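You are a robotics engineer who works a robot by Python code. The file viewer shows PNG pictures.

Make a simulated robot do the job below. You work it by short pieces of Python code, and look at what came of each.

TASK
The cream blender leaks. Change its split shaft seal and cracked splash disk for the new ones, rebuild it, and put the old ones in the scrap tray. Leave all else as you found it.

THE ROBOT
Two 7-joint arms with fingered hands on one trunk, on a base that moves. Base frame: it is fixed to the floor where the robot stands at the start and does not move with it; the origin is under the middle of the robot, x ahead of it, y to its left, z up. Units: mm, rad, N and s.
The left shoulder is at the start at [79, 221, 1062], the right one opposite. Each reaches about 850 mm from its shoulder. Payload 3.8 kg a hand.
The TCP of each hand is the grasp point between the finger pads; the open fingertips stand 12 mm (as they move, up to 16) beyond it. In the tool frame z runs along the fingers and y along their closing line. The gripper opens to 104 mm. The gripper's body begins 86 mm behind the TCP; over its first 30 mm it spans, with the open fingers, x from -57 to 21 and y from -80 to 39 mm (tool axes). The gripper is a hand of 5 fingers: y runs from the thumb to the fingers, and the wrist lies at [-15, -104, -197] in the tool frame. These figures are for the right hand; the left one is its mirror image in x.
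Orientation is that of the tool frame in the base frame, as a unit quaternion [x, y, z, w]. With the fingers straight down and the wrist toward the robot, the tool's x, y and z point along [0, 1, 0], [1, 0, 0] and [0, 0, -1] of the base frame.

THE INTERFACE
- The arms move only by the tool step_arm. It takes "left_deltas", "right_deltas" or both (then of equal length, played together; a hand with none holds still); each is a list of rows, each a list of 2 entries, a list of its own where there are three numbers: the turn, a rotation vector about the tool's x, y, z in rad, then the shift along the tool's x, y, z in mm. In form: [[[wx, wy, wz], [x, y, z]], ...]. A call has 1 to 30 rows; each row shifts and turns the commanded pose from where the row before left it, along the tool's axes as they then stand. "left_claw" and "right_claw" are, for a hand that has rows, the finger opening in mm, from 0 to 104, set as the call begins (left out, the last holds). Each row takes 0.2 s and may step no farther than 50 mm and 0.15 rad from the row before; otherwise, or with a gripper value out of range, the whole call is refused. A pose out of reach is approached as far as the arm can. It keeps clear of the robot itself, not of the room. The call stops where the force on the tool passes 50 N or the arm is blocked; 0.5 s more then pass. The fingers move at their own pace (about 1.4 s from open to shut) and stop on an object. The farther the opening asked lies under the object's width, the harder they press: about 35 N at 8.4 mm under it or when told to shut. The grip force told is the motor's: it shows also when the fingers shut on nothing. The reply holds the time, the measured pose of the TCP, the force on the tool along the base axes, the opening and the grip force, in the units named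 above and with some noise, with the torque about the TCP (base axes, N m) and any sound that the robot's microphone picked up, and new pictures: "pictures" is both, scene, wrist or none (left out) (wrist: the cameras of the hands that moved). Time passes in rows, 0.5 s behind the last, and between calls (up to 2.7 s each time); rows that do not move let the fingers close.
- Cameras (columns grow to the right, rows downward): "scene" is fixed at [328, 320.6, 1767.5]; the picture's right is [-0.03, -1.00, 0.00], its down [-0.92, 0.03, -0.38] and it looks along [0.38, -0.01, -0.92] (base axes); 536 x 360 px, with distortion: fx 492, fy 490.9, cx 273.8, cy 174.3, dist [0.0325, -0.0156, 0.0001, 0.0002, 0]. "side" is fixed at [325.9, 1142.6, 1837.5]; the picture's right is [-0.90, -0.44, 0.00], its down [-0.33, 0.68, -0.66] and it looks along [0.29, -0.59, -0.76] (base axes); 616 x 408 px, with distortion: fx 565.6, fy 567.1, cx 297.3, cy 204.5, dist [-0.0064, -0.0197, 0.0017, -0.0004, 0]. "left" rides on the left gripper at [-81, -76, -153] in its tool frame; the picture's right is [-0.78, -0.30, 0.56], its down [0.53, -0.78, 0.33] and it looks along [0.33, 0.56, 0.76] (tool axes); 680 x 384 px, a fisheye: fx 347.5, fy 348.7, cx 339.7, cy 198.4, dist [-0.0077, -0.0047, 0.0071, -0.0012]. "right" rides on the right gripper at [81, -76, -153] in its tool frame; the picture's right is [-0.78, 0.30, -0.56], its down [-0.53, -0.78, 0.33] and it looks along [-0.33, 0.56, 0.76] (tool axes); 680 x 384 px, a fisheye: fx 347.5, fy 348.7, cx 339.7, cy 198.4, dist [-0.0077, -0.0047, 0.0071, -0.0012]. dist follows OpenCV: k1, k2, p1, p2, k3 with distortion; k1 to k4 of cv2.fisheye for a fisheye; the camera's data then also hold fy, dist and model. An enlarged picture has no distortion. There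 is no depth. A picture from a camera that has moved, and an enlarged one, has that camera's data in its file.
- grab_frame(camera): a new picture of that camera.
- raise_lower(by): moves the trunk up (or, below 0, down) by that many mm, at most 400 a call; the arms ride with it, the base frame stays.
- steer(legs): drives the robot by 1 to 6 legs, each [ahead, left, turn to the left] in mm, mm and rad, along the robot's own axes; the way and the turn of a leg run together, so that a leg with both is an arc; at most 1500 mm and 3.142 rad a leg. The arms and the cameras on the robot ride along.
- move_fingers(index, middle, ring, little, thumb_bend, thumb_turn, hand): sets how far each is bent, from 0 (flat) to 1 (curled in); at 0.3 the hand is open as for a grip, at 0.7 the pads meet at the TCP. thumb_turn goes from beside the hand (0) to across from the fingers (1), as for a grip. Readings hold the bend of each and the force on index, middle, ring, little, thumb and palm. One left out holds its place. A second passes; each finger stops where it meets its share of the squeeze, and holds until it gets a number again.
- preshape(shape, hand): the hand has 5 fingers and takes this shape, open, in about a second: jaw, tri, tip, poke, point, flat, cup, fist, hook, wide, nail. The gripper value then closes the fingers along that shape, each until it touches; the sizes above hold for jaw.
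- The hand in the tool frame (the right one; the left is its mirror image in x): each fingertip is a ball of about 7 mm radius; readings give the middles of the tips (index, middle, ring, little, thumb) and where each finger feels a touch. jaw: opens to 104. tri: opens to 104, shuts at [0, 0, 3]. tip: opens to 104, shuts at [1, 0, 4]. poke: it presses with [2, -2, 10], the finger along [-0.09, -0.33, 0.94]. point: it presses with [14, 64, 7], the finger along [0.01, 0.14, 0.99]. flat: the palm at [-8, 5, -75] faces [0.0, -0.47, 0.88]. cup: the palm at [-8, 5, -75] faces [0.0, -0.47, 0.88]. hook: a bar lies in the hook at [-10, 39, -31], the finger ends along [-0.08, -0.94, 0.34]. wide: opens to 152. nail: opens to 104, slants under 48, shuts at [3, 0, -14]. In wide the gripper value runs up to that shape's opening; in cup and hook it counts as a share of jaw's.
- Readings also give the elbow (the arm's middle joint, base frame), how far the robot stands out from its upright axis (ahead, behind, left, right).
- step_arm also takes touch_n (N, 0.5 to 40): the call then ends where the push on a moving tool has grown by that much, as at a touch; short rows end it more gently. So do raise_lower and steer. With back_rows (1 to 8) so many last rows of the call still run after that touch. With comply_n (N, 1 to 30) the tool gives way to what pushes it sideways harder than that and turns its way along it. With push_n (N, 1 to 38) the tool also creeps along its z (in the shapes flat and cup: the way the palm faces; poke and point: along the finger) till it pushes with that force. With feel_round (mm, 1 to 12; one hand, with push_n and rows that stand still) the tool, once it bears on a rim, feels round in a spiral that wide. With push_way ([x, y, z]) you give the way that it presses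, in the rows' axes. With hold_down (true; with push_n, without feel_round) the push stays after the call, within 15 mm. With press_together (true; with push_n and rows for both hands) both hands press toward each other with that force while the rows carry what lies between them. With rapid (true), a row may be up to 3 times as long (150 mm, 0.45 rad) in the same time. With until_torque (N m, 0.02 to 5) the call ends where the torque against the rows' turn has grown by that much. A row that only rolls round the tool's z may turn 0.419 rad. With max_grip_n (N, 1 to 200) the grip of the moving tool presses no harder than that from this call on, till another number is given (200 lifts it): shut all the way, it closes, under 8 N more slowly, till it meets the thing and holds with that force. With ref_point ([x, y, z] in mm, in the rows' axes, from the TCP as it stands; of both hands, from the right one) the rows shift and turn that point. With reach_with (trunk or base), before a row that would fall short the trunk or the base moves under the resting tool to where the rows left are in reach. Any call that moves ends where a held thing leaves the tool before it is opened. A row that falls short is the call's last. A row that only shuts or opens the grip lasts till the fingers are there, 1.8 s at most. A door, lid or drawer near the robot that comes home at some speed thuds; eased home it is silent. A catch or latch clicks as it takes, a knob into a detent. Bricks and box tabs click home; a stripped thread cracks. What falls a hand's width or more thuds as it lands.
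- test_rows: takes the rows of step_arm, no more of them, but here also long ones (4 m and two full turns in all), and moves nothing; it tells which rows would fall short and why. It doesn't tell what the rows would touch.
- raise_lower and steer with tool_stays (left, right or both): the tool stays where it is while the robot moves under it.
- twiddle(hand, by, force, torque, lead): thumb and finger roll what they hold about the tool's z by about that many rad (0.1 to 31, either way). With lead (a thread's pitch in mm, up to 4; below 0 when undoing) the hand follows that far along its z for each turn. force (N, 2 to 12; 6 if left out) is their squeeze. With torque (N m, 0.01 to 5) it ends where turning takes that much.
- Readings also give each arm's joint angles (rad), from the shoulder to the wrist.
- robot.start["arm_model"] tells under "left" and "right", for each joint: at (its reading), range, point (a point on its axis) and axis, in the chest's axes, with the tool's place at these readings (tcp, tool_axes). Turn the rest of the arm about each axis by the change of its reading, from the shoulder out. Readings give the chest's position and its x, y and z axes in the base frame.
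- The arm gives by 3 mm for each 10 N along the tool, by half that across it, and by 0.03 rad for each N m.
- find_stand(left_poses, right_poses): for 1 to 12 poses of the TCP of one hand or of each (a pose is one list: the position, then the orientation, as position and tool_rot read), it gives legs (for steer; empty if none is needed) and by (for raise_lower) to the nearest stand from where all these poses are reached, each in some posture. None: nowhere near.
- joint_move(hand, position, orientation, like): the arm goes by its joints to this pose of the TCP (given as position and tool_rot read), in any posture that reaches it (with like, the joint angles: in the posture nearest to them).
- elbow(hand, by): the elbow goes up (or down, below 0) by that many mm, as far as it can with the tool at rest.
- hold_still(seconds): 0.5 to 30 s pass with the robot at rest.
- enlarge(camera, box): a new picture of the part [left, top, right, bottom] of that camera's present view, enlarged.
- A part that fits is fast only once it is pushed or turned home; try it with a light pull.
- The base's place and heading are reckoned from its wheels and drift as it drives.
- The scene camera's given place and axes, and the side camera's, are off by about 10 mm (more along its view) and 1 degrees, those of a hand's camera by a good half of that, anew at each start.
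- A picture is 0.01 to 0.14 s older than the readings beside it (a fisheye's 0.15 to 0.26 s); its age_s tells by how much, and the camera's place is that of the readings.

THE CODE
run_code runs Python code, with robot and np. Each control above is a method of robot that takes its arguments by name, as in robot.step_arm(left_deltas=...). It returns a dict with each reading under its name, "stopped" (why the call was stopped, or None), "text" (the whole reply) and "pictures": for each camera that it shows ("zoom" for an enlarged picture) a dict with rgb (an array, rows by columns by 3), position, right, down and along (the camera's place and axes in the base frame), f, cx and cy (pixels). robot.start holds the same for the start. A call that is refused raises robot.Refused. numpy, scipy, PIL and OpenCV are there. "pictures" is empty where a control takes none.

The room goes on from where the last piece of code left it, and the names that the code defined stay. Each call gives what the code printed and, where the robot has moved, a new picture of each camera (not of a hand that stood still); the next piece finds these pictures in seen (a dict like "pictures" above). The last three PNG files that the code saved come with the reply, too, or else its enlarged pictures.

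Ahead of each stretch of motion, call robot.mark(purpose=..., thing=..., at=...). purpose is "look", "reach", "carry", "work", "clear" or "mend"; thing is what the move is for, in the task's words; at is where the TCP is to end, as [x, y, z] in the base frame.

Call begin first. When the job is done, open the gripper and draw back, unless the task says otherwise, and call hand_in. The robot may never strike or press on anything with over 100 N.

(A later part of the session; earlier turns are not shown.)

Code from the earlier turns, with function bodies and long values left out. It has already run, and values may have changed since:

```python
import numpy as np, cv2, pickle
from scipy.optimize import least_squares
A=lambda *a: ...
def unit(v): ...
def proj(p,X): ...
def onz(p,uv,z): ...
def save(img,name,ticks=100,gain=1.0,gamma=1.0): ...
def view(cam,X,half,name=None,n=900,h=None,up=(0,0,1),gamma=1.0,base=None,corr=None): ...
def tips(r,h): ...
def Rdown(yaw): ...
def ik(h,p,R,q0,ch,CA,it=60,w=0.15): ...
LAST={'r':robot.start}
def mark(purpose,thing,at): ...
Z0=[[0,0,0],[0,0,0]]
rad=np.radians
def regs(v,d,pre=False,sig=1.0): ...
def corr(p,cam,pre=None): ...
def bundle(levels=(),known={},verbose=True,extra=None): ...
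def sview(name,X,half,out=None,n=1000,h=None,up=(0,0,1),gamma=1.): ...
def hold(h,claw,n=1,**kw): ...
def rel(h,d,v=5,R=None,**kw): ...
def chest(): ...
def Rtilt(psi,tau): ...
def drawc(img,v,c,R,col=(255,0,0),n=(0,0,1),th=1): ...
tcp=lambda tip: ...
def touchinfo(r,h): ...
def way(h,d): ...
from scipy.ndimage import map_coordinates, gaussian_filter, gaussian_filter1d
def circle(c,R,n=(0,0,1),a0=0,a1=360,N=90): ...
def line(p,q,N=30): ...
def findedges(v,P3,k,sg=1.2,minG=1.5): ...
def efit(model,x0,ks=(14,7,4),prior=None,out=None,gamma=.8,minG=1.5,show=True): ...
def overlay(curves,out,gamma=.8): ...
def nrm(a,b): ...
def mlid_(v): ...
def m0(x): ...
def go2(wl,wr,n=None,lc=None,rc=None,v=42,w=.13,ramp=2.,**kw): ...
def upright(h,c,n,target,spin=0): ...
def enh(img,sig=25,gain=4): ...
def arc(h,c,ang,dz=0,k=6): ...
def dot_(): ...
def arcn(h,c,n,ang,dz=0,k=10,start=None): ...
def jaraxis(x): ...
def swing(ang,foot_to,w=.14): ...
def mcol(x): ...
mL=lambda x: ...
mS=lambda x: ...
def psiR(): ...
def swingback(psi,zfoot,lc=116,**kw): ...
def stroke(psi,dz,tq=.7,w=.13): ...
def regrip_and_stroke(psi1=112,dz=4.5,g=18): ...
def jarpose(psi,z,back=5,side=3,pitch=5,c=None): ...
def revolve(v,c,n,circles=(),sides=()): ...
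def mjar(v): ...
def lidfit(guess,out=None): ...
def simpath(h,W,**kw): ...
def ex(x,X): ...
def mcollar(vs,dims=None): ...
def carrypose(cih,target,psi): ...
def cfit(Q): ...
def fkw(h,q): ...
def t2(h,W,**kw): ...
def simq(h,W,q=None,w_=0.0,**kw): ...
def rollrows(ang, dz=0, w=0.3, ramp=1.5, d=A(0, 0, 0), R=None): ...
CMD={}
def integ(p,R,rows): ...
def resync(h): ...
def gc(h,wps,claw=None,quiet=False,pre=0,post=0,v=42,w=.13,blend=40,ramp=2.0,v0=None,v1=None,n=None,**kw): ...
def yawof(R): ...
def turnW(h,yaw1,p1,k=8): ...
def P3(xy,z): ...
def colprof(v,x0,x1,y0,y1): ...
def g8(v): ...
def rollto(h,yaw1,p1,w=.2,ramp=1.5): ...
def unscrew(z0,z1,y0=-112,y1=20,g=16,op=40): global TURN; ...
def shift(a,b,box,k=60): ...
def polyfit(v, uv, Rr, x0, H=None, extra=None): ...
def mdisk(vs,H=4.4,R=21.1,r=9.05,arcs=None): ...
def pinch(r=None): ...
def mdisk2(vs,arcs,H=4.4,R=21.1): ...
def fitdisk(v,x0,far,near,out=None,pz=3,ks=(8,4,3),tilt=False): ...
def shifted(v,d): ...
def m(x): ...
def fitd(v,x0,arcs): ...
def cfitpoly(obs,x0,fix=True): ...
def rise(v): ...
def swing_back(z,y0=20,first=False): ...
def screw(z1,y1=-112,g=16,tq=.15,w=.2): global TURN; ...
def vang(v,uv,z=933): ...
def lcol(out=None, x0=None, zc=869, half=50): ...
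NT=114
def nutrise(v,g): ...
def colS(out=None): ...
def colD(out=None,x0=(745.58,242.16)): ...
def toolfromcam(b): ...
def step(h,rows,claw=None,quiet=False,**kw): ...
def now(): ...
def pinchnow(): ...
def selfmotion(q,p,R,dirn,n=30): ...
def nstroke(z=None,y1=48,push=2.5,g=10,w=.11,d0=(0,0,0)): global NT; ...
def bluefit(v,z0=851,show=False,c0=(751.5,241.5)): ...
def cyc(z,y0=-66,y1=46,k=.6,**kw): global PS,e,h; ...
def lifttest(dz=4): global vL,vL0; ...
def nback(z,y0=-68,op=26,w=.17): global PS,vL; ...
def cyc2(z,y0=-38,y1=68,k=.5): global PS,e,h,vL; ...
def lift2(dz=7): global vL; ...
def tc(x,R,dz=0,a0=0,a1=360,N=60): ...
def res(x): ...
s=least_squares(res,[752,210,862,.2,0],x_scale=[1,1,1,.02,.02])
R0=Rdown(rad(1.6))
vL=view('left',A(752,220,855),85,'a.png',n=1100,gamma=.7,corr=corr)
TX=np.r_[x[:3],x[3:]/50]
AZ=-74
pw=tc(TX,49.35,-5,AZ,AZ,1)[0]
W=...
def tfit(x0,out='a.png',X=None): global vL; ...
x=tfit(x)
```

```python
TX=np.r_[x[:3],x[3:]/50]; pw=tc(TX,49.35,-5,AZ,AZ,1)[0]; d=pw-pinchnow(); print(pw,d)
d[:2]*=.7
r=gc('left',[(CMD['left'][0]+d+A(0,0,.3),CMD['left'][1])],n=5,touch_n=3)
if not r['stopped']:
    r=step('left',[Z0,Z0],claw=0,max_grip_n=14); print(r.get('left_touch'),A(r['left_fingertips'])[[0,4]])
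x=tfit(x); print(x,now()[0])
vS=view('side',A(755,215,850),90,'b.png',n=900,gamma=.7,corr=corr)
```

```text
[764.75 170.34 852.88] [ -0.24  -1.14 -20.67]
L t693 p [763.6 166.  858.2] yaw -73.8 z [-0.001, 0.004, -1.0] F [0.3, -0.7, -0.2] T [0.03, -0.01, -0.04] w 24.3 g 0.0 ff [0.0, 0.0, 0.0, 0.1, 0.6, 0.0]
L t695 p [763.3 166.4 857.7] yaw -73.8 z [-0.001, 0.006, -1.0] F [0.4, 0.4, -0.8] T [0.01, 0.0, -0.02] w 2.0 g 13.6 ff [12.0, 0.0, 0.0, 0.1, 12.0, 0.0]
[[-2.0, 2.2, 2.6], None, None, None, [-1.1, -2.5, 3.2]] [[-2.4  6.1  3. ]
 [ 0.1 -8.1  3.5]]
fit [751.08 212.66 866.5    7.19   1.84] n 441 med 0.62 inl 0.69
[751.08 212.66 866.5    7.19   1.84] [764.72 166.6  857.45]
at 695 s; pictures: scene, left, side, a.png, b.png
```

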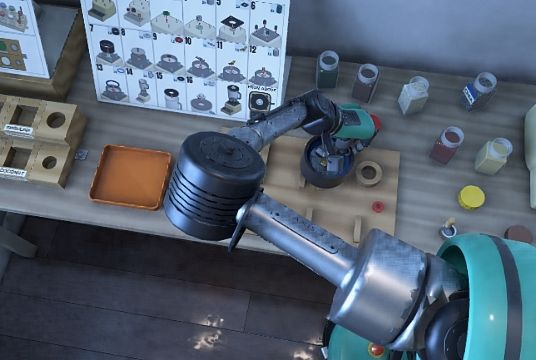

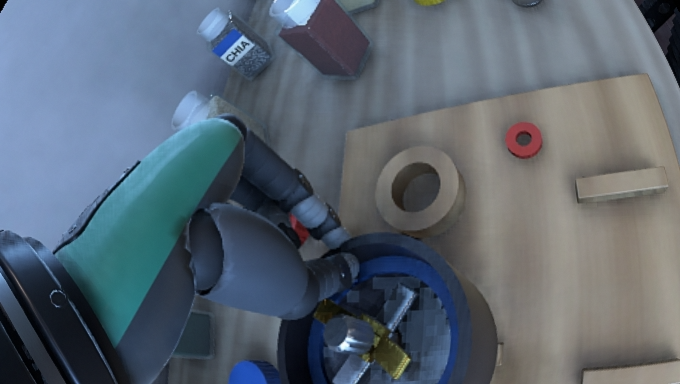

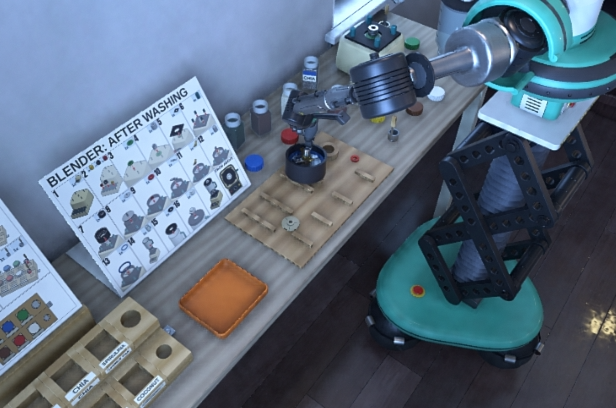

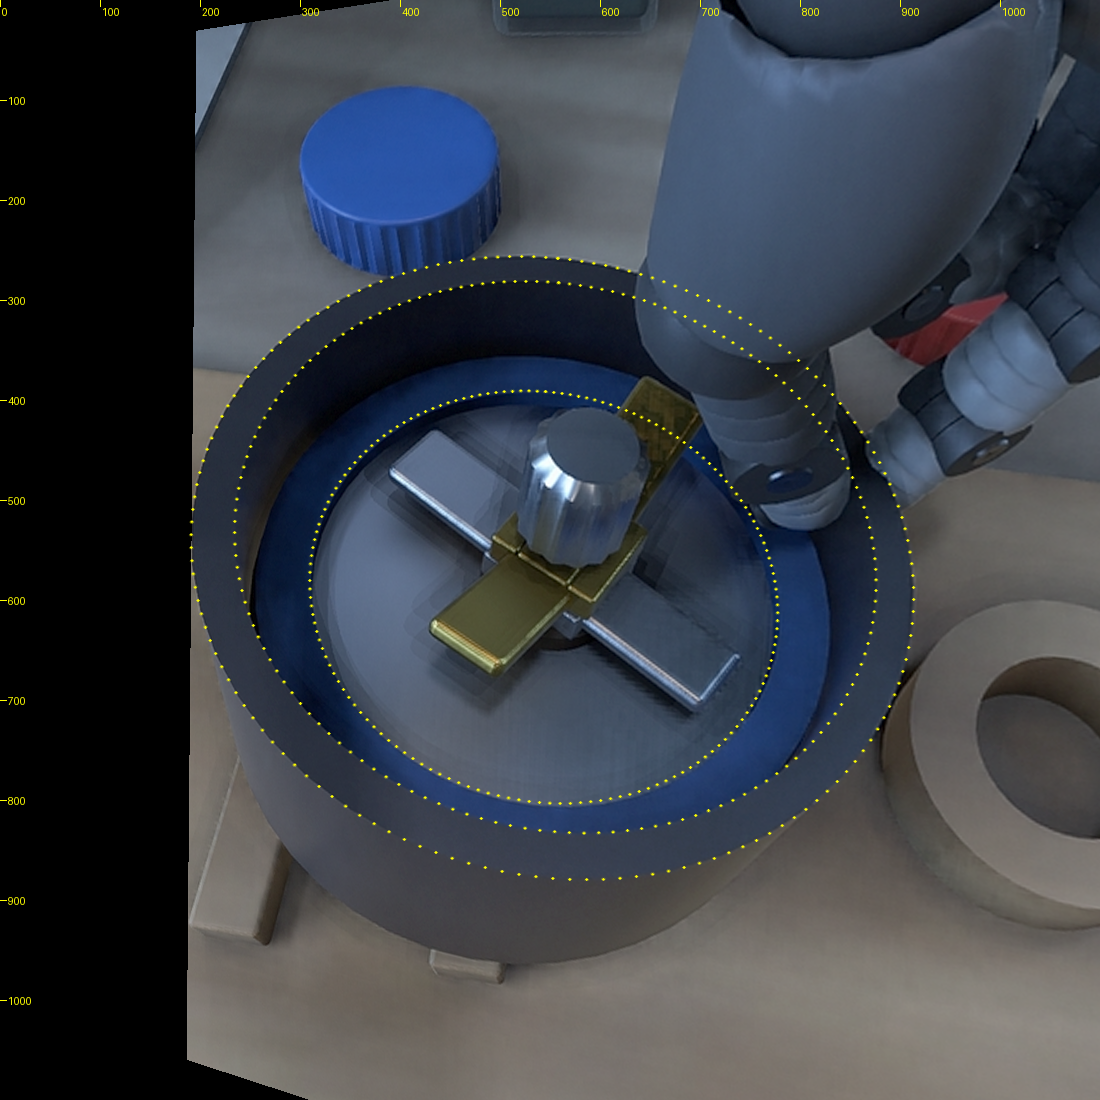

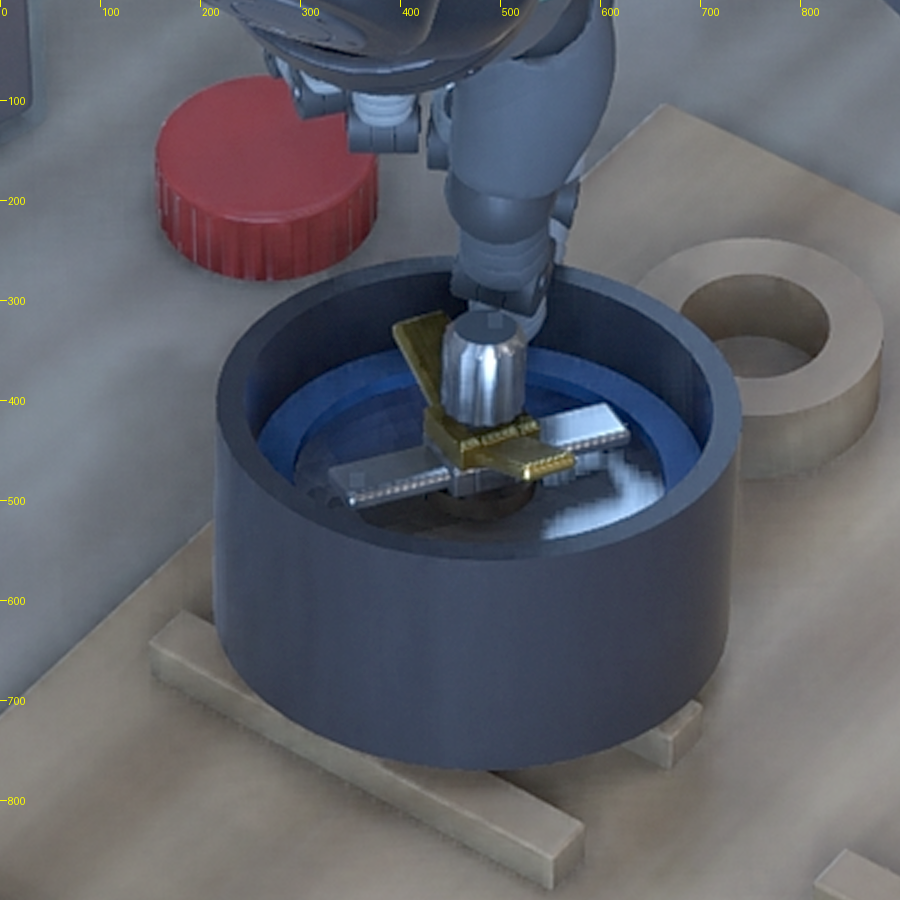

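```python
p0,R0=CMD['left']
mark('mend','collar with the blade plate',(p0+A(-3.2,27.6,10)).tolist())
r=gc('left',[(p0+A(-1,5,13),R0),(p0+A(-3.2,27.6,13),R0)],n=10,blend=3,touch_n=6,post=1)
x=tfit([748,241,869,0,0],X=A(750,235,855)); print(x,now()[0])
vS=view('side',A(750,235,850),90,'b.png',n=900,gamma=.7,corr=corr)
```

```text
L t697 p [761.5 194.8 870.9] yaw -73.8 z [-0.001, 0.004, -1.0] F [0.2, -1.1, -1.3] T [-0.03, -0.05, 0.0] w 1.5 g 14.3 ff [12.2, 0.0, 0.0, 0.0, 11.9, 0.0]
fit [748.89 243.14 869.92  -2.58   0.71] n 436 med 0.61 inl 0.66
[748.89 243.14 869.92  -2.58   0.71] [761.24 195.09 870.7 ]
at 697 s; pictures: scene, left, side, a.png, b.png
```

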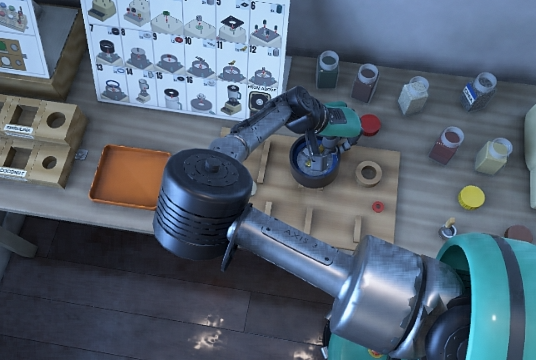

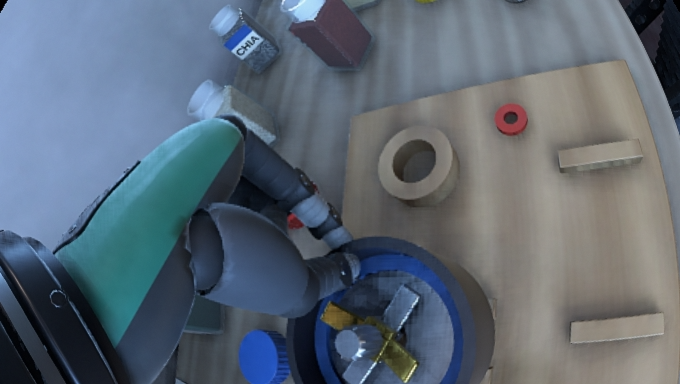

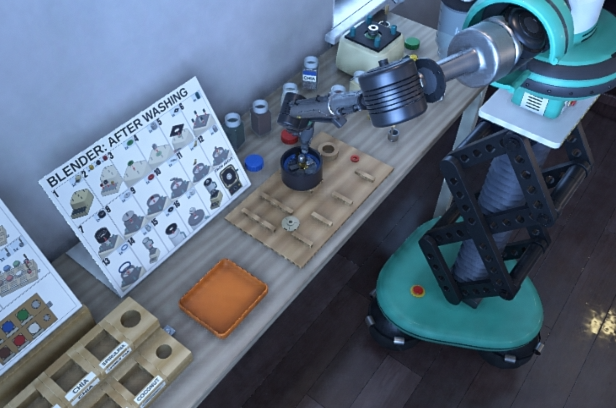

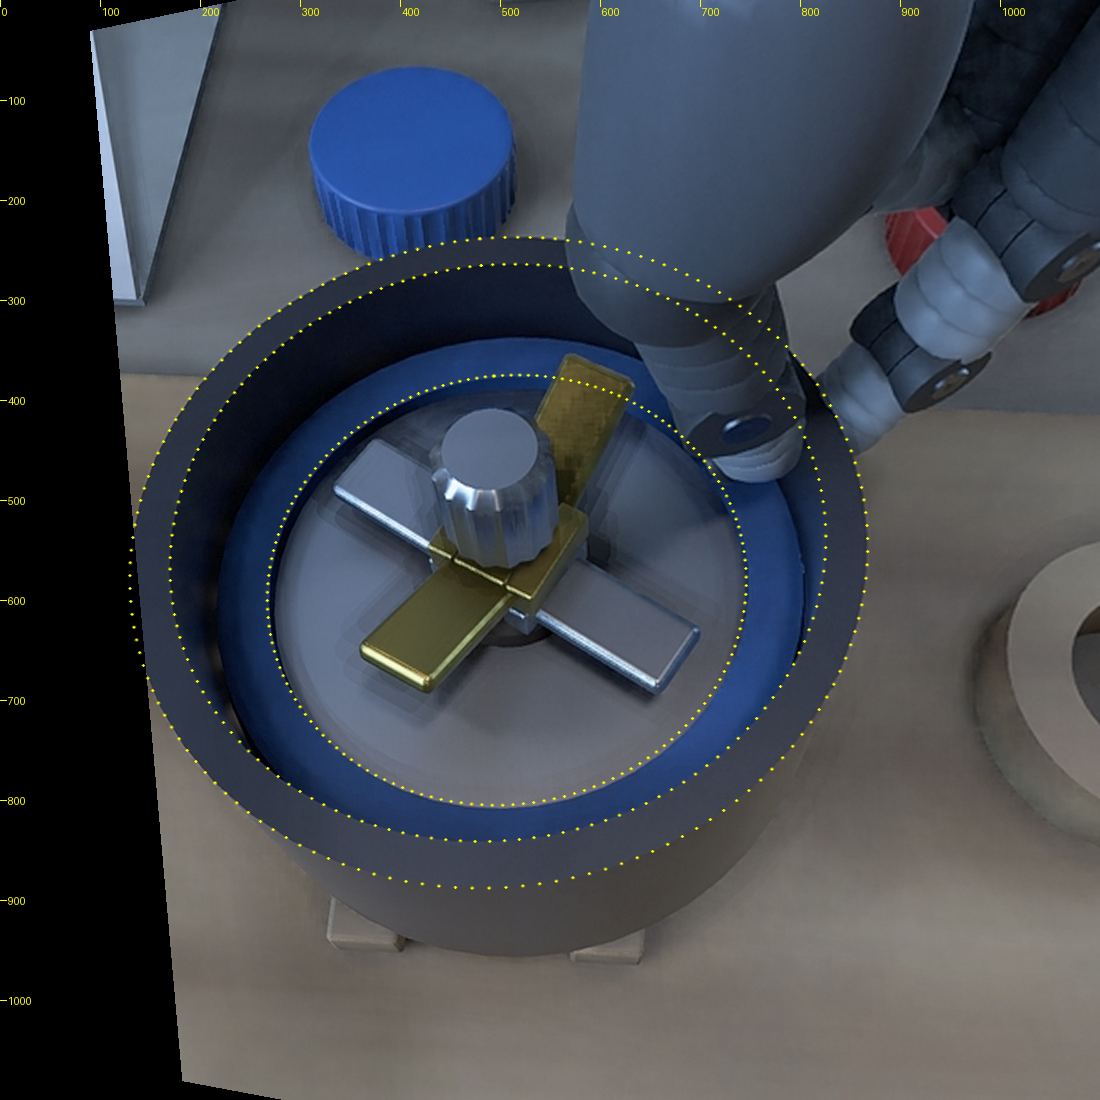

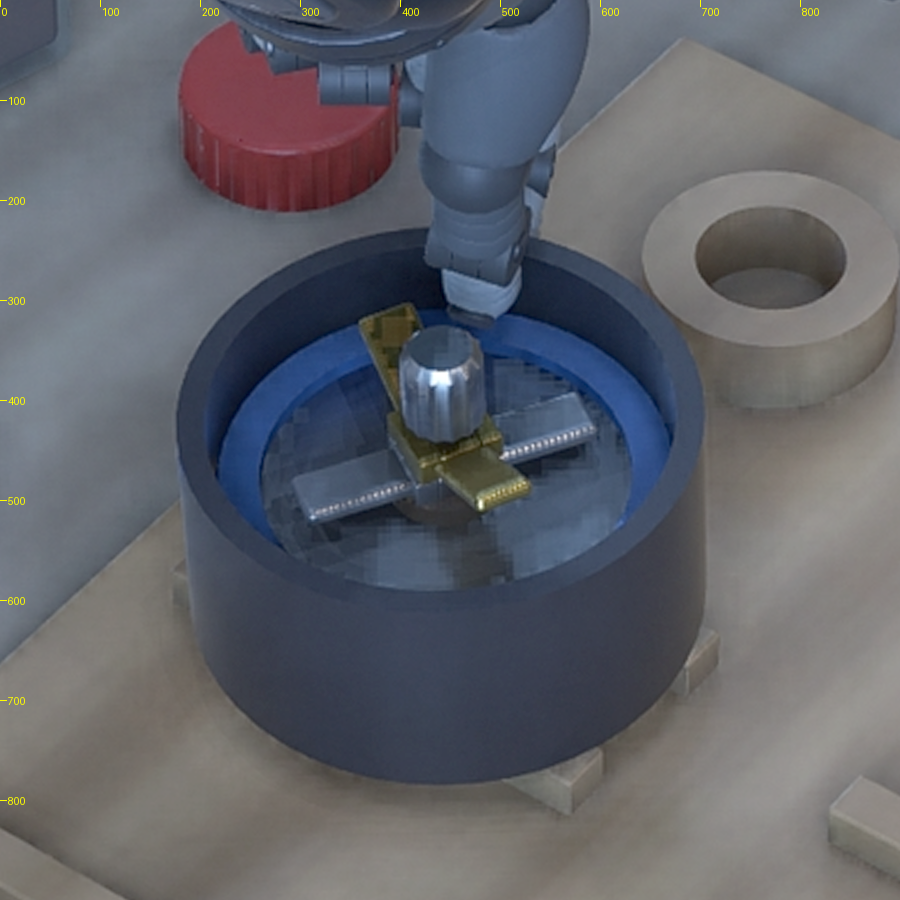

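```python
p0,R0=CMD['left']
r=gc('left',[(p0+A(.3,-2,-5),R0)],n=3,touch_n=2.5)
r=step('left',[Z0,Z0],claw=26)
print(A(r['left_joint angles']),r['left_elbow'])
x=tfit([749,241,868,0,0],X=A(750,235,855)); print(x,now()[0])
v,c=colD(x0=(746,241),out='b.png')
q=A(LAST['r']['left_joint angles']); ch,CA=chest()
for y in np.linspace(-74,66,8):
    s=ik('left',A(749,241,900),Rdown(rad(y)),q,ch,CA,it=40,w=0.); q=s[0]; print(round(y),q,round(s[1],2),s[3][3])
```

```text
L t698 p [762.8 193.3 867. ] yaw -73.8 z [-0.001, 0.004, -1.0] F [-0.6, -0.1, -1.1] T [0.06, -0.05, -0.02] w 1.9 g 13.8 ff [13.1, 0.0, 0.0, 0.0, 13.2, 0.0]
   stopped: stopped in row 3 (left hand): the force on the tool changed by as much as was asked; the commanded pose now lies on the row's line, as far along as the tool got []
L t700 p [762.9 193.3 866.6] yaw -73.8 z [-0.001, 0.004, -1.0] F [0.1, 0.3, -0.6] T [-0.01, -0.02, 0.01] w 26.5 g 0.1 ff [0.0, 0.0, 0.0, 0.0, 0.1, 0.0]
[-1.01  1.78  0.39  1.73  2.44 -0.56 -1.42] [514.2, 404.1, 1273.5]
fit [749.84 242.33 869.5    0.05   0.17] n 419 med 0.56 inl 0.70
[749.84 242.33 869.5    0.05   0.17] [762.08 194.33 867.29]
fit [747.94 241.96] n 128 med 0.37 inl 0.98
-74 [-0.66  1.39  0.33  1.75  2.01 -0.92 -1.24] 0.0 [ 437.28  429.37 1211.06]
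-54 [-0.83  1.25  0.54  1.9   1.71 -0.78 -0.78] 0.0 [ 400.07  431.55 1192.74]
-34 [-0.95  1.2   0.62  2.03  1.31 -0.67 -0.18] 0.0 [ 379.74  432.68 1192.37]
-14 [-0.91  1.15  0.56  2.15  0.84 -0.76  0.47] 0.0 [ 369.29  429.35 1179.6 ]
6 [-0.76  1.11  0.41  2.22  0.53 -0.99  0.96] 0.0 [ 373.62  422.8  1159.64]
26 [-0.54  1.13  0.18  2.23  0.38 -1.28  1.35] 0.0 [ 397.42  416.06 1145.53]
46 [-0.24  1.1  -0.08  2.19  0.33 -1.58  1.63] 0.0 [ 426.04  400.69 1122.73]
66 [-0.02  0.95 -0.22  2.11  0.27 -1.87  1.82] 0.0 [ 446.83  370.27 1085.12]
at 700 s; pictures: scene, left, side, a.png, b.png
```

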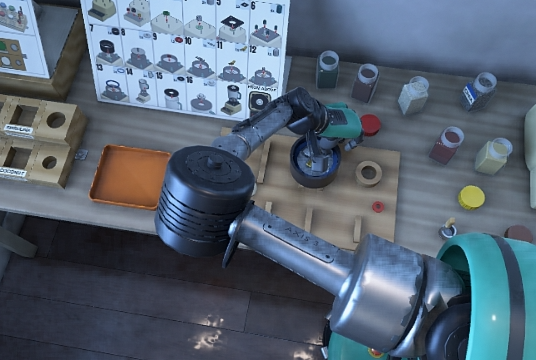

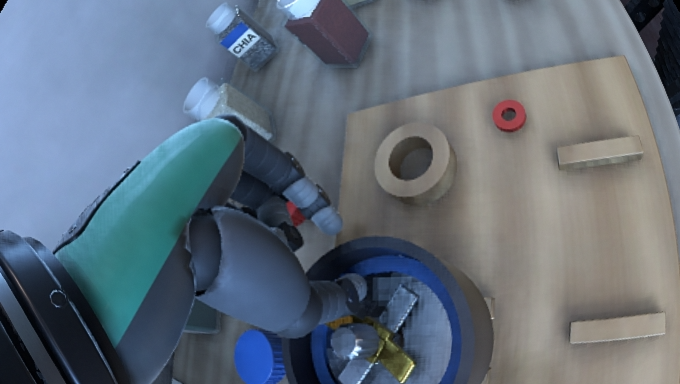

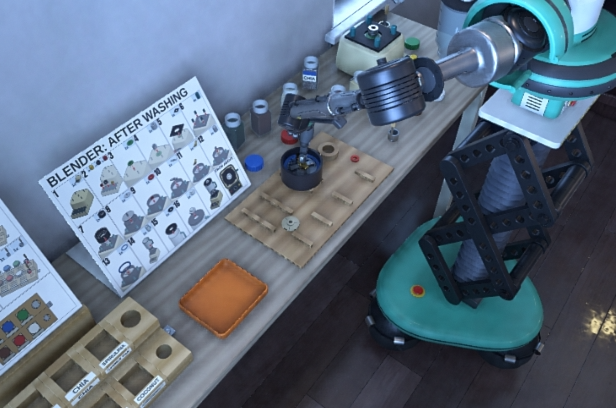

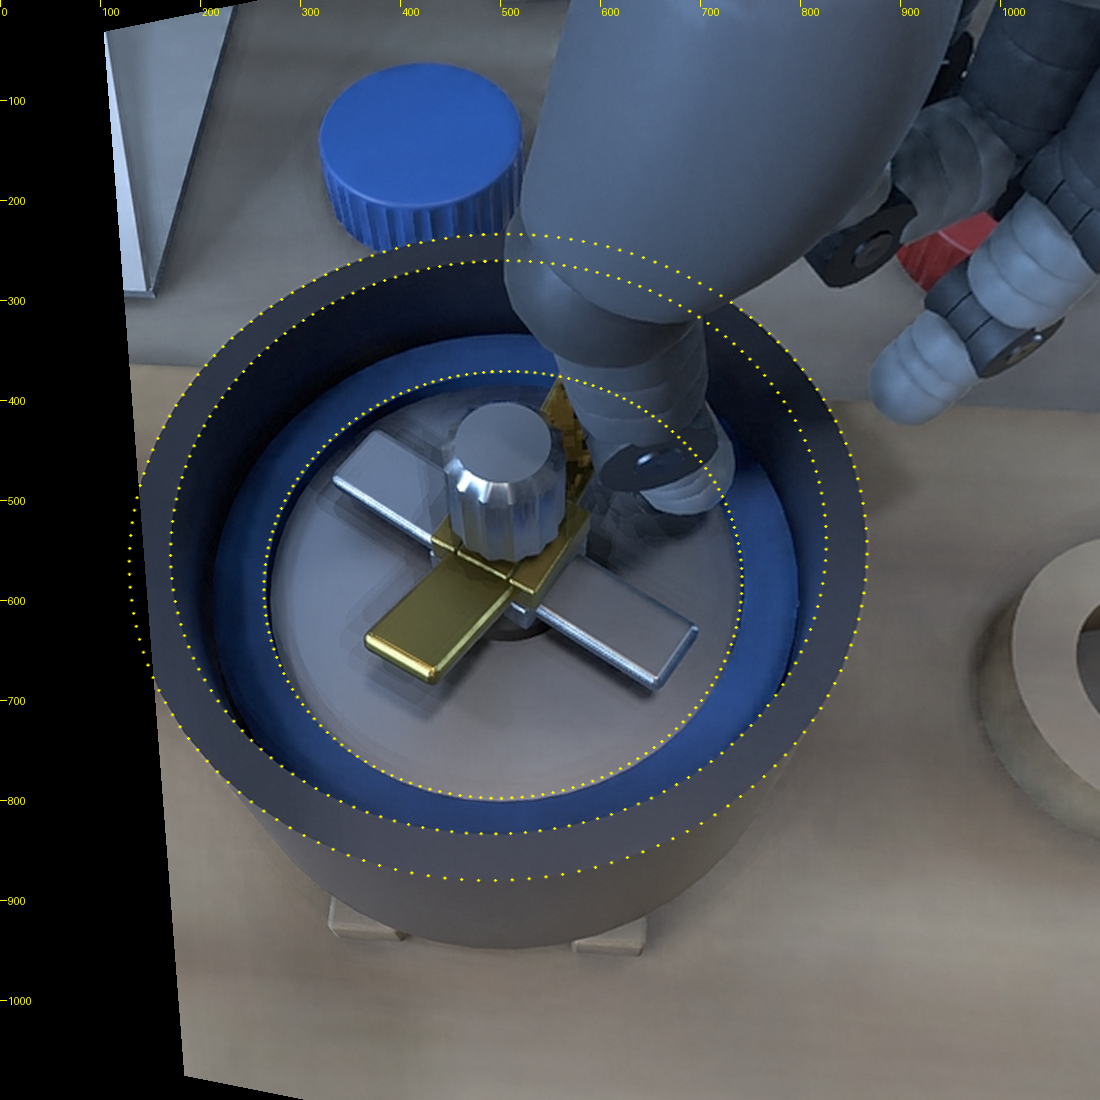

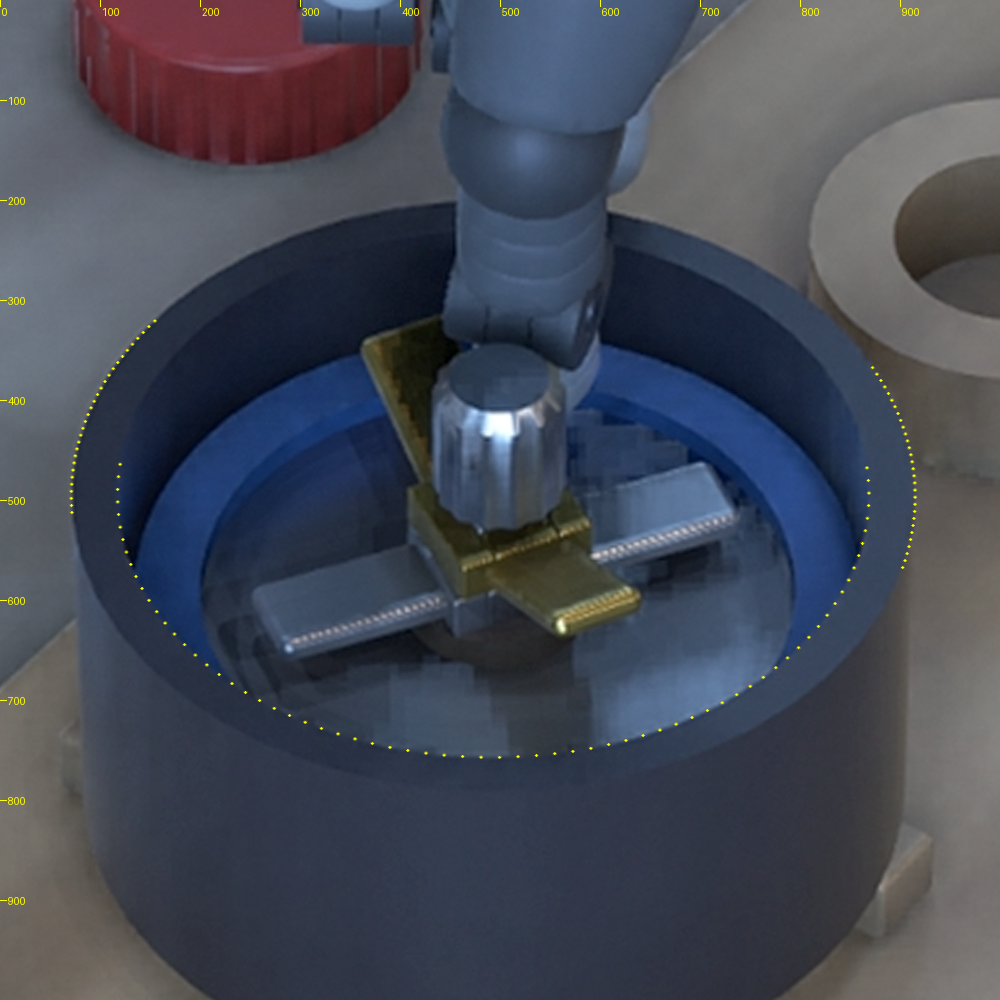

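```python
CC=A(749.8,242.3,869.3); NR=18.8
def nutfit(out='a.png',c0=None):
    global vL,CC
    c0=CC if c0 is None else c0
    vL=view('left',c0+A(0,0,-2),62,n=1200,gamma=.7,corr=corr); az=np.degrees(np.arctan2(c0[1]-vL['position'][1],c0[0]-vL['position'][0]))
    g=bluefit(vL,c0=c0[:2],z0=c0[2]-18)
    # slide along the sight line to the expected height, then fit rim and gasket together
    d=g-vL['position']; g=g+d*(c0[2]-18.5-g[2])/d[2]
    c=efit(lambda x:[(vL,circle(x[:3],52.2,a0=az-215,a1=az-35,N=90)),(vL,circle(x[:3],46.5,a0=az-215,a1=az-35,N=90)),(vL,circle(x[:3],52.2,a0=az-10,a1=az+5,N=12)),(vL,circle(x[:3],46.5,a0=az-10,a1=az+5,N=12))],P3(g,c0[2]),ks=(20,10,4),show=False)
    im=gaussian_filter(g8(vL).astype(float).mean(2),1.2); G=np.gradient(im); best=(-1,)
    Q=circle(c+A(0,0,NR),6.2,N=48); q0=proj(vL,Q); nn=unit(q0-q0.mean(0))
    for du in range(-36,37):
        for dv in range(-36,37):
            u=np.round(q0+A(du,dv)).astype(int); s=np.mean(np.minimum(np.abs(G[1][u[:,1],u[:,0]]*nn[:,0]+G[0][u[:,1],u[:,0]]*nn[:,1]),4))
            if s>best[0]: best=(s,du,dv)
    n=onz(vL,(proj(vL,c+A(0,0,NR))+A(best[1:]))[None],c[2]+NR)[0]
    im=g8(vL).copy(); drawc(im,vL,c,52.2); drawc(im,vL,c,46.5); drawc(im,vL,n,6.2); save(im,out)
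    pn=pinchnow(); R=CMD['left'][1]
    print('  rim',c,'nut',n,'pinch',pn,'nut-pinch',n-pn,'tool',(R.T@(n-pn))[:2],'q%.1f'%best[0]); return c,n,n-pn
resync('left'); p0,R0=CMD['left']
mark('reach','cap nut on the blade shaft',[749.5,241,886])
W=[(p0+A(0,0,24),R0),(A(756,215,908),Rdown(rad(-66))),(A(749.5,240.5,906),Rdown(rad(-52))),(A(749.5,240.5,895),Rdown(rad(-50)))]
r=gc('left',W,blend=12,v=18,post=1,claw=27)
c,n,e3=nutfit(); print(A(r['left_joint angles']))
```

```text
L t702 p [746.8 239.5 895.7] yaw -50.2 z [-0.001, -0.003, -1.0] F [-1.0, 0.1, 0.7] T [0.0, -0.01, -0.03] w 27.9 g 0.0 ff [0.0, 0.1, 0.1, 0.0, 0.0, 0.1]
  rim [750.01 242.07 867.17] nut [749.22 240.99 885.97] pinch [746.86 241.91 891.23] nut-pinch [ 2.36 -0.92 -5.26] tool [1.22 2.22] q3.4
[-0.81  1.21  0.52  1.92  1.62 -0.78 -0.68]
at 702 s; pictures: scene, left, side, a.png
```

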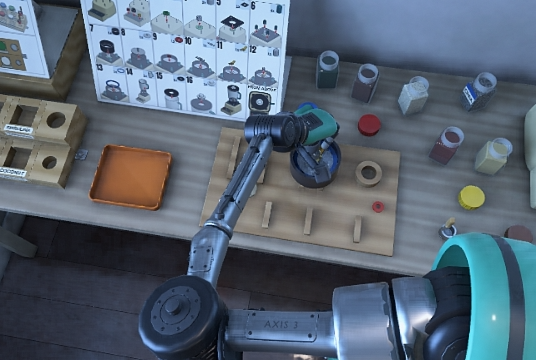

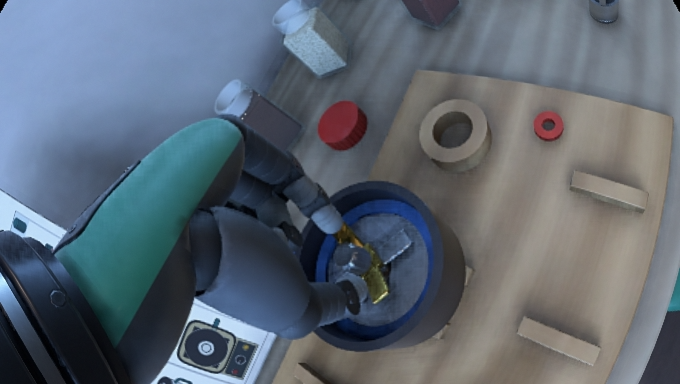

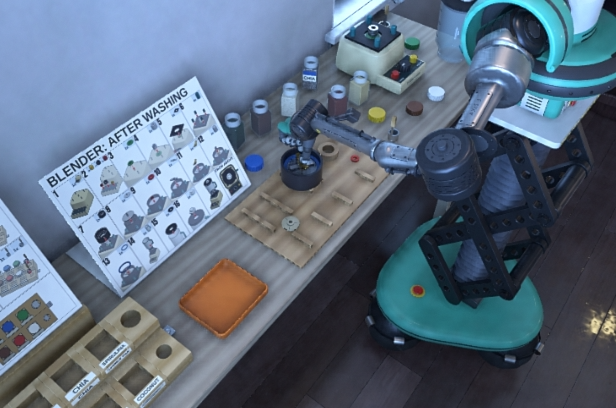

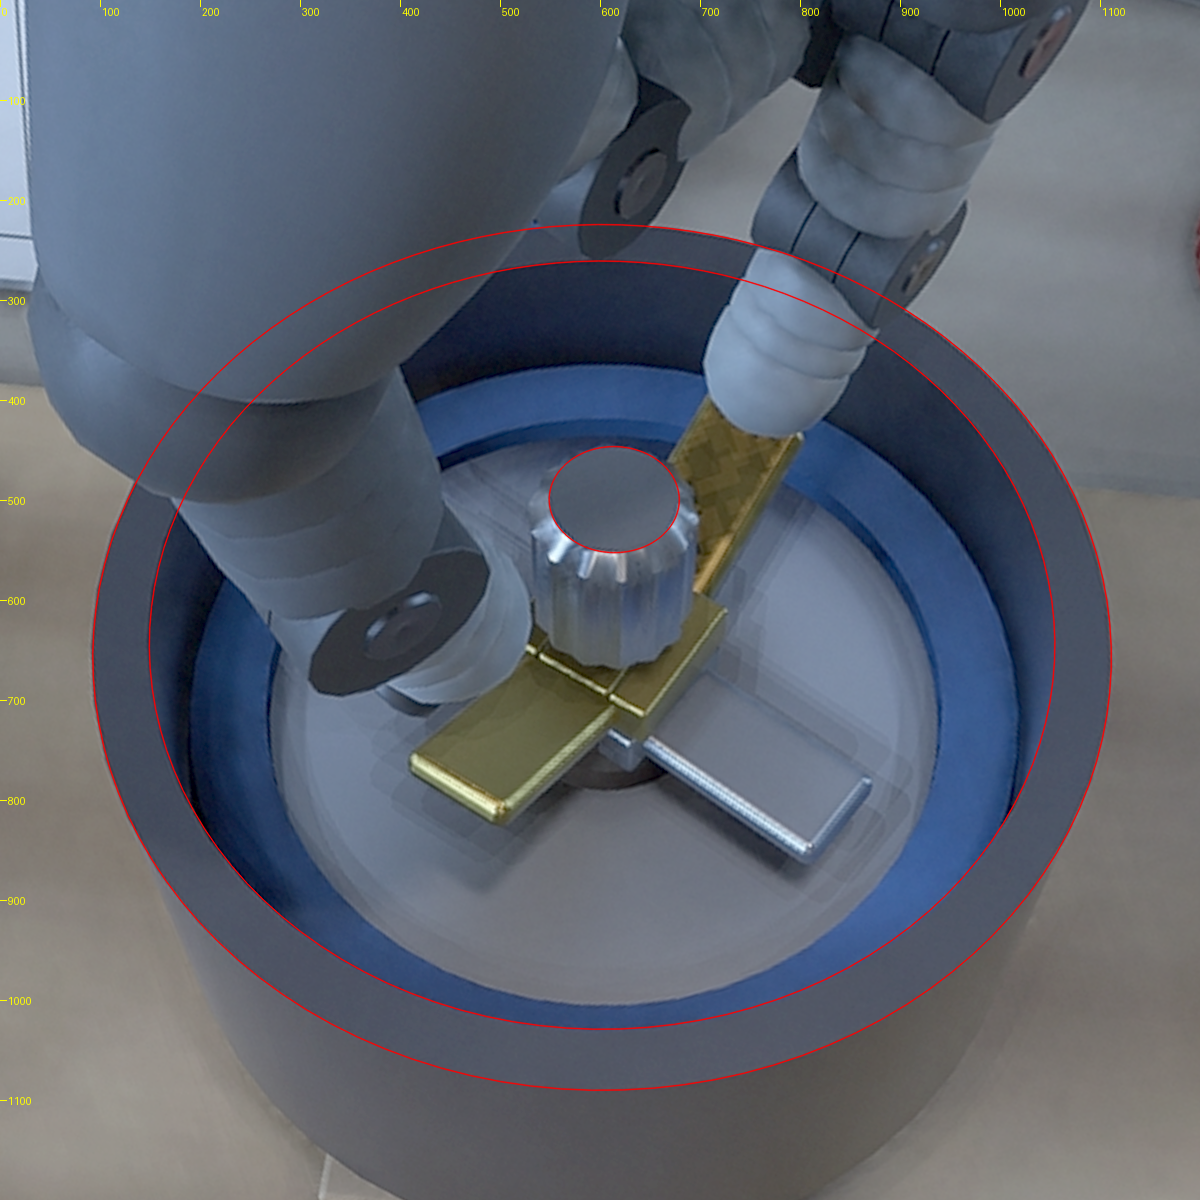

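```python
p0,R0=CMD['left']
r=gc('left',[(p0+A(1.8,-.7,-10.8),R0)],n=3,post=1)
c,n,e3=nutfit(); PS=CMD['left'][0][:2].copy(); ZN=CMD['left'][0][2]; print(PS,ZN)
PE=A(747.6,240.2)
def stroke2(y1=66,**kw):
    global PS
    d=e3[:2]-(CMD['left'][1]@A(.4,.4,0))[:2]; m=np.linalg.norm(d)
    if m>6: print('too far off',d); return None
    d=d*.85; PS=PS+d*.6
    if m>2.2: gc('left',[(CMD['left'][0]+P3(d,0),CMD['left'][1])],n=1,claw=22); d=d*0
    r=nstroke(y1=y1,w=.125,d0=(d[0],d[1],0),**kw)
    print('   ',round(NT),'touch',r.get('left_touch'),A(r['left_fingertips'])[[0,4]].tolist()); return r
mark('work','cap nut on the blade shaft',P3(PE,884).tolist())
NT=2136+30
r=stroke2()
c,n,e3=nutfit('b.png')
```

```text
L t703 p [750.7 239.6 884.7] yaw -50.4 z [0.001, -0.002, -1.0] F [0.7, -0.9, 1.0] T [-0.01, 0.04, 0.05] w 27.9 g 0.2 ff [0.1, 0.0, 0.0, 0.1, 0.1, 0.0]
  rim [750.38 241.14 869.23] nut [749.59 240.06 888.03] pinch [751.04 240.88 882.27] nut-pinch [-1.45 -0.82  5.76] tool [-1.64 -0.31] q3.9
[751.3 239.8] 884.2
L t708 p [747.1 239.7 880.8] yaw 65.9 z [-0.001, -0.004, -1.0] F [1.0, 0.8, 2.6] T [0.01, 0.0, 0.03] w 11.6 g 9.7 ff [8.6, 0.1, 0.1, 0.0, 7.9, 0.1]
    2282 touch [[1.9, 7.8, 3.2], None, None, None, [1.6, -7.5, 1.8]] [[-0.6, 12.4, 4.0], [0.7, -12.0, 1.5]]
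  rim [746.94 241.39 868.34] nut [746.21 240.36 887.14] pinch [748.68 238.21 878.06] nut-pinch [-2.47  2.15  9.08] tool [3.13 0.96] q3.7
at 708 s; pictures: scene, left, side, a.png, b.png
```

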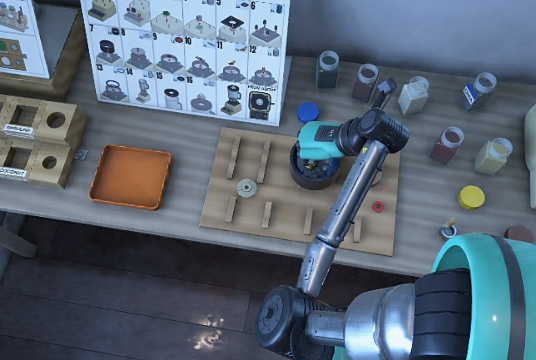

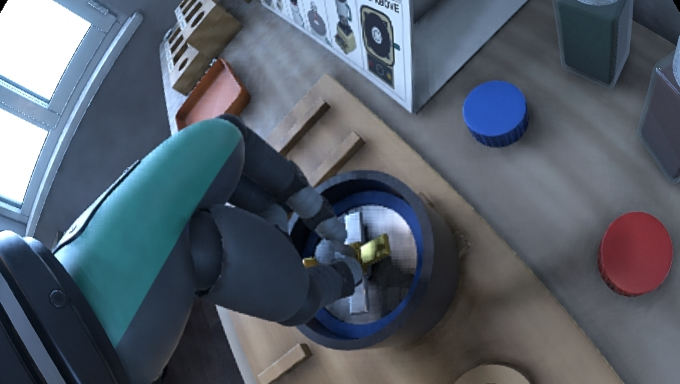

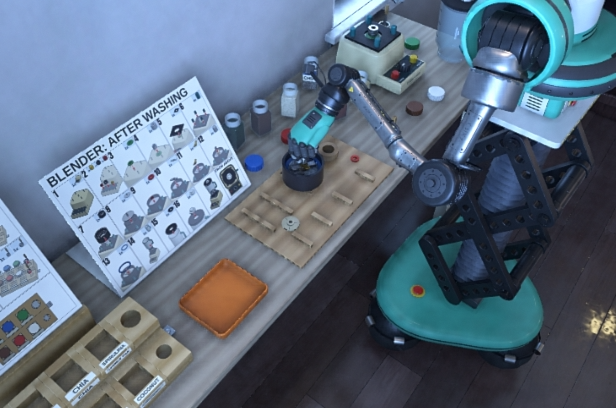

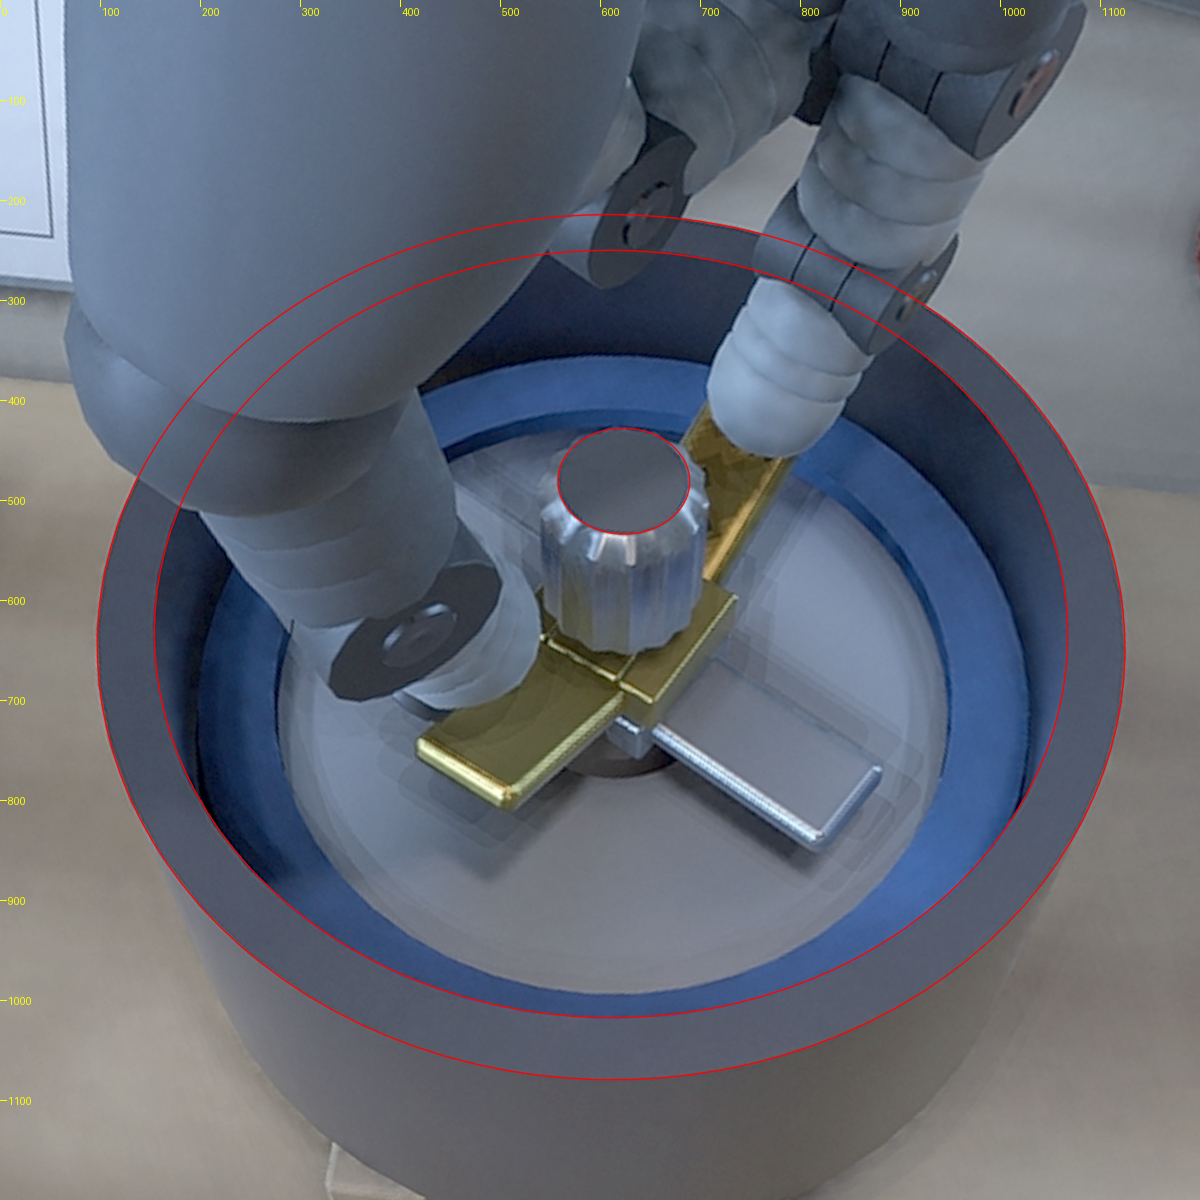

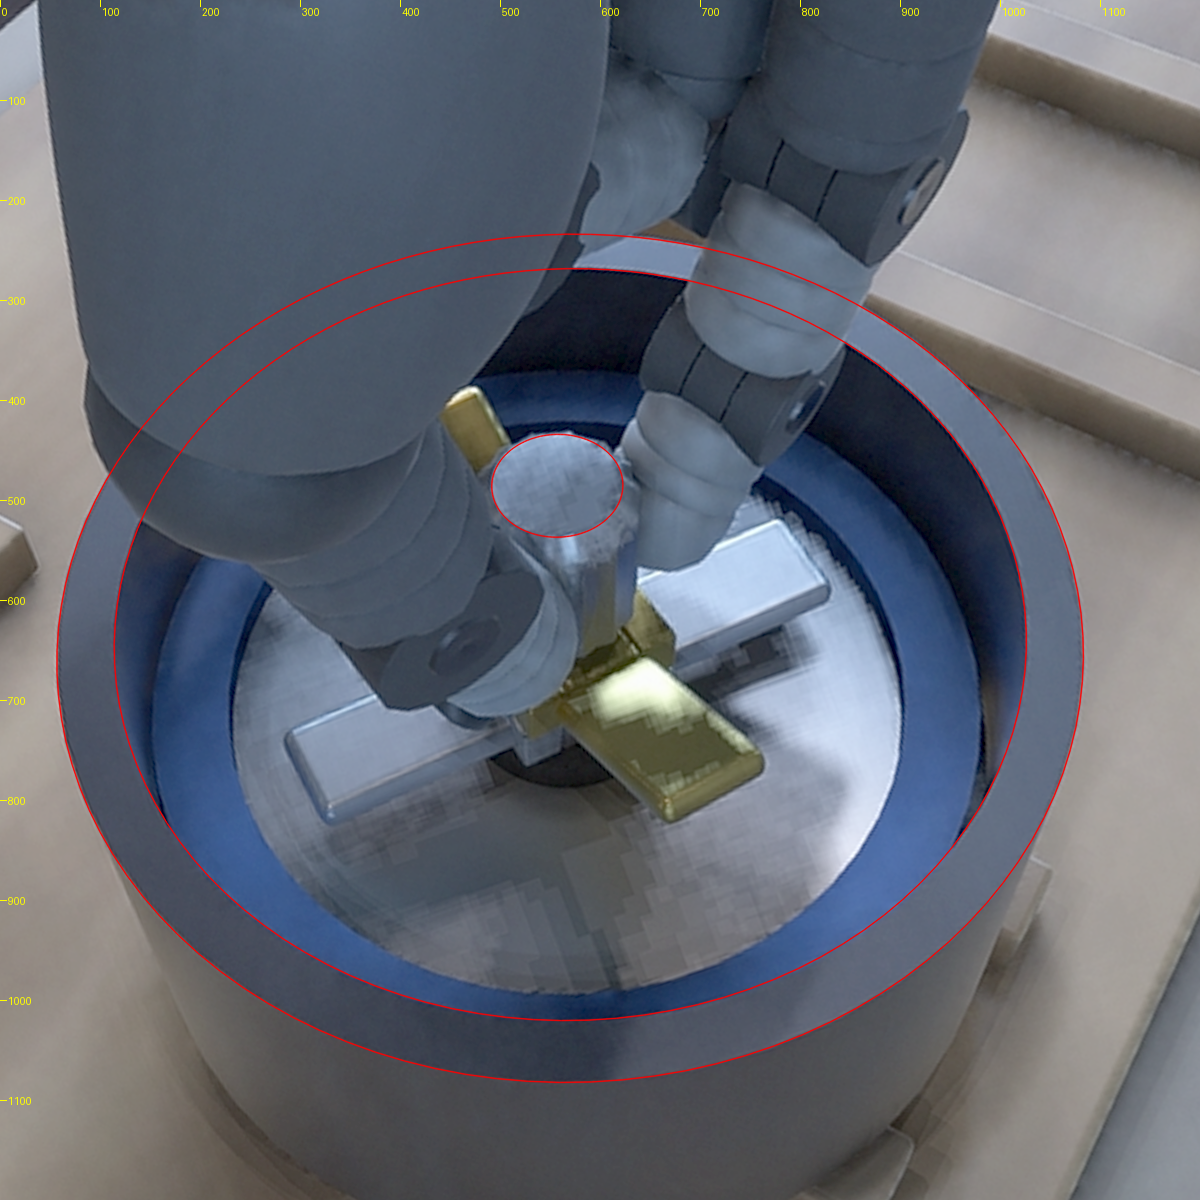

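```python
def back2(y0=-50,z=None,op=31,w=.14):
    global c,n,e3
    z=ZN+1.2 if z is None else z
    p0=CMD['left'][0]; rows=rollto('left',y0,P3(PS,z),w=w)
    # rise early, so that the tips clear the gold wings
    for k in (0,1): rows[k][1][2]-=1.5
    for k in (-3,-2): rows[k][1][2]+=1.5
    r=step('left',[Z0]+rows+[Z0],claw=op); c,n,e3=nutfit(); return r
PE=A(746.8,240.9)
for i in range(2):
    r=back2()
    r=stroke2()
    if r is None or r['stopped']: break
c,n,e3=nutfit('b.png')
```

```text
L t713 p [750.8 238.8 887.2] yaw -50.4 z [0.004, 0.001, -1.0] F [-0.2, -0.2, -0.9] T [0.0, -0.02, 0.01] w 32.1 g 0.1 ff [0.0, 0.0, 0.0, 0.0, 0.1, 0.0]
  rim [746.87 241.48 868.88] nut [745.23 241.03 887.68] pinch [751.05 239.29 882.32] nut-pinch [-5.82  1.74  5.37] tool [-3.34 -5.08] q3.3
too far off [-6.38  1.79]
  rim [746.86 241.5  868.92] nut [745.32 240.95 887.72] pinch [751.05 239.29 882.32] nut-pinch [-5.72  1.66  5.41] tool [-3.32 -4.95] q3.3
at 713 s; pictures: scene, left, side, a.png, b.png
```

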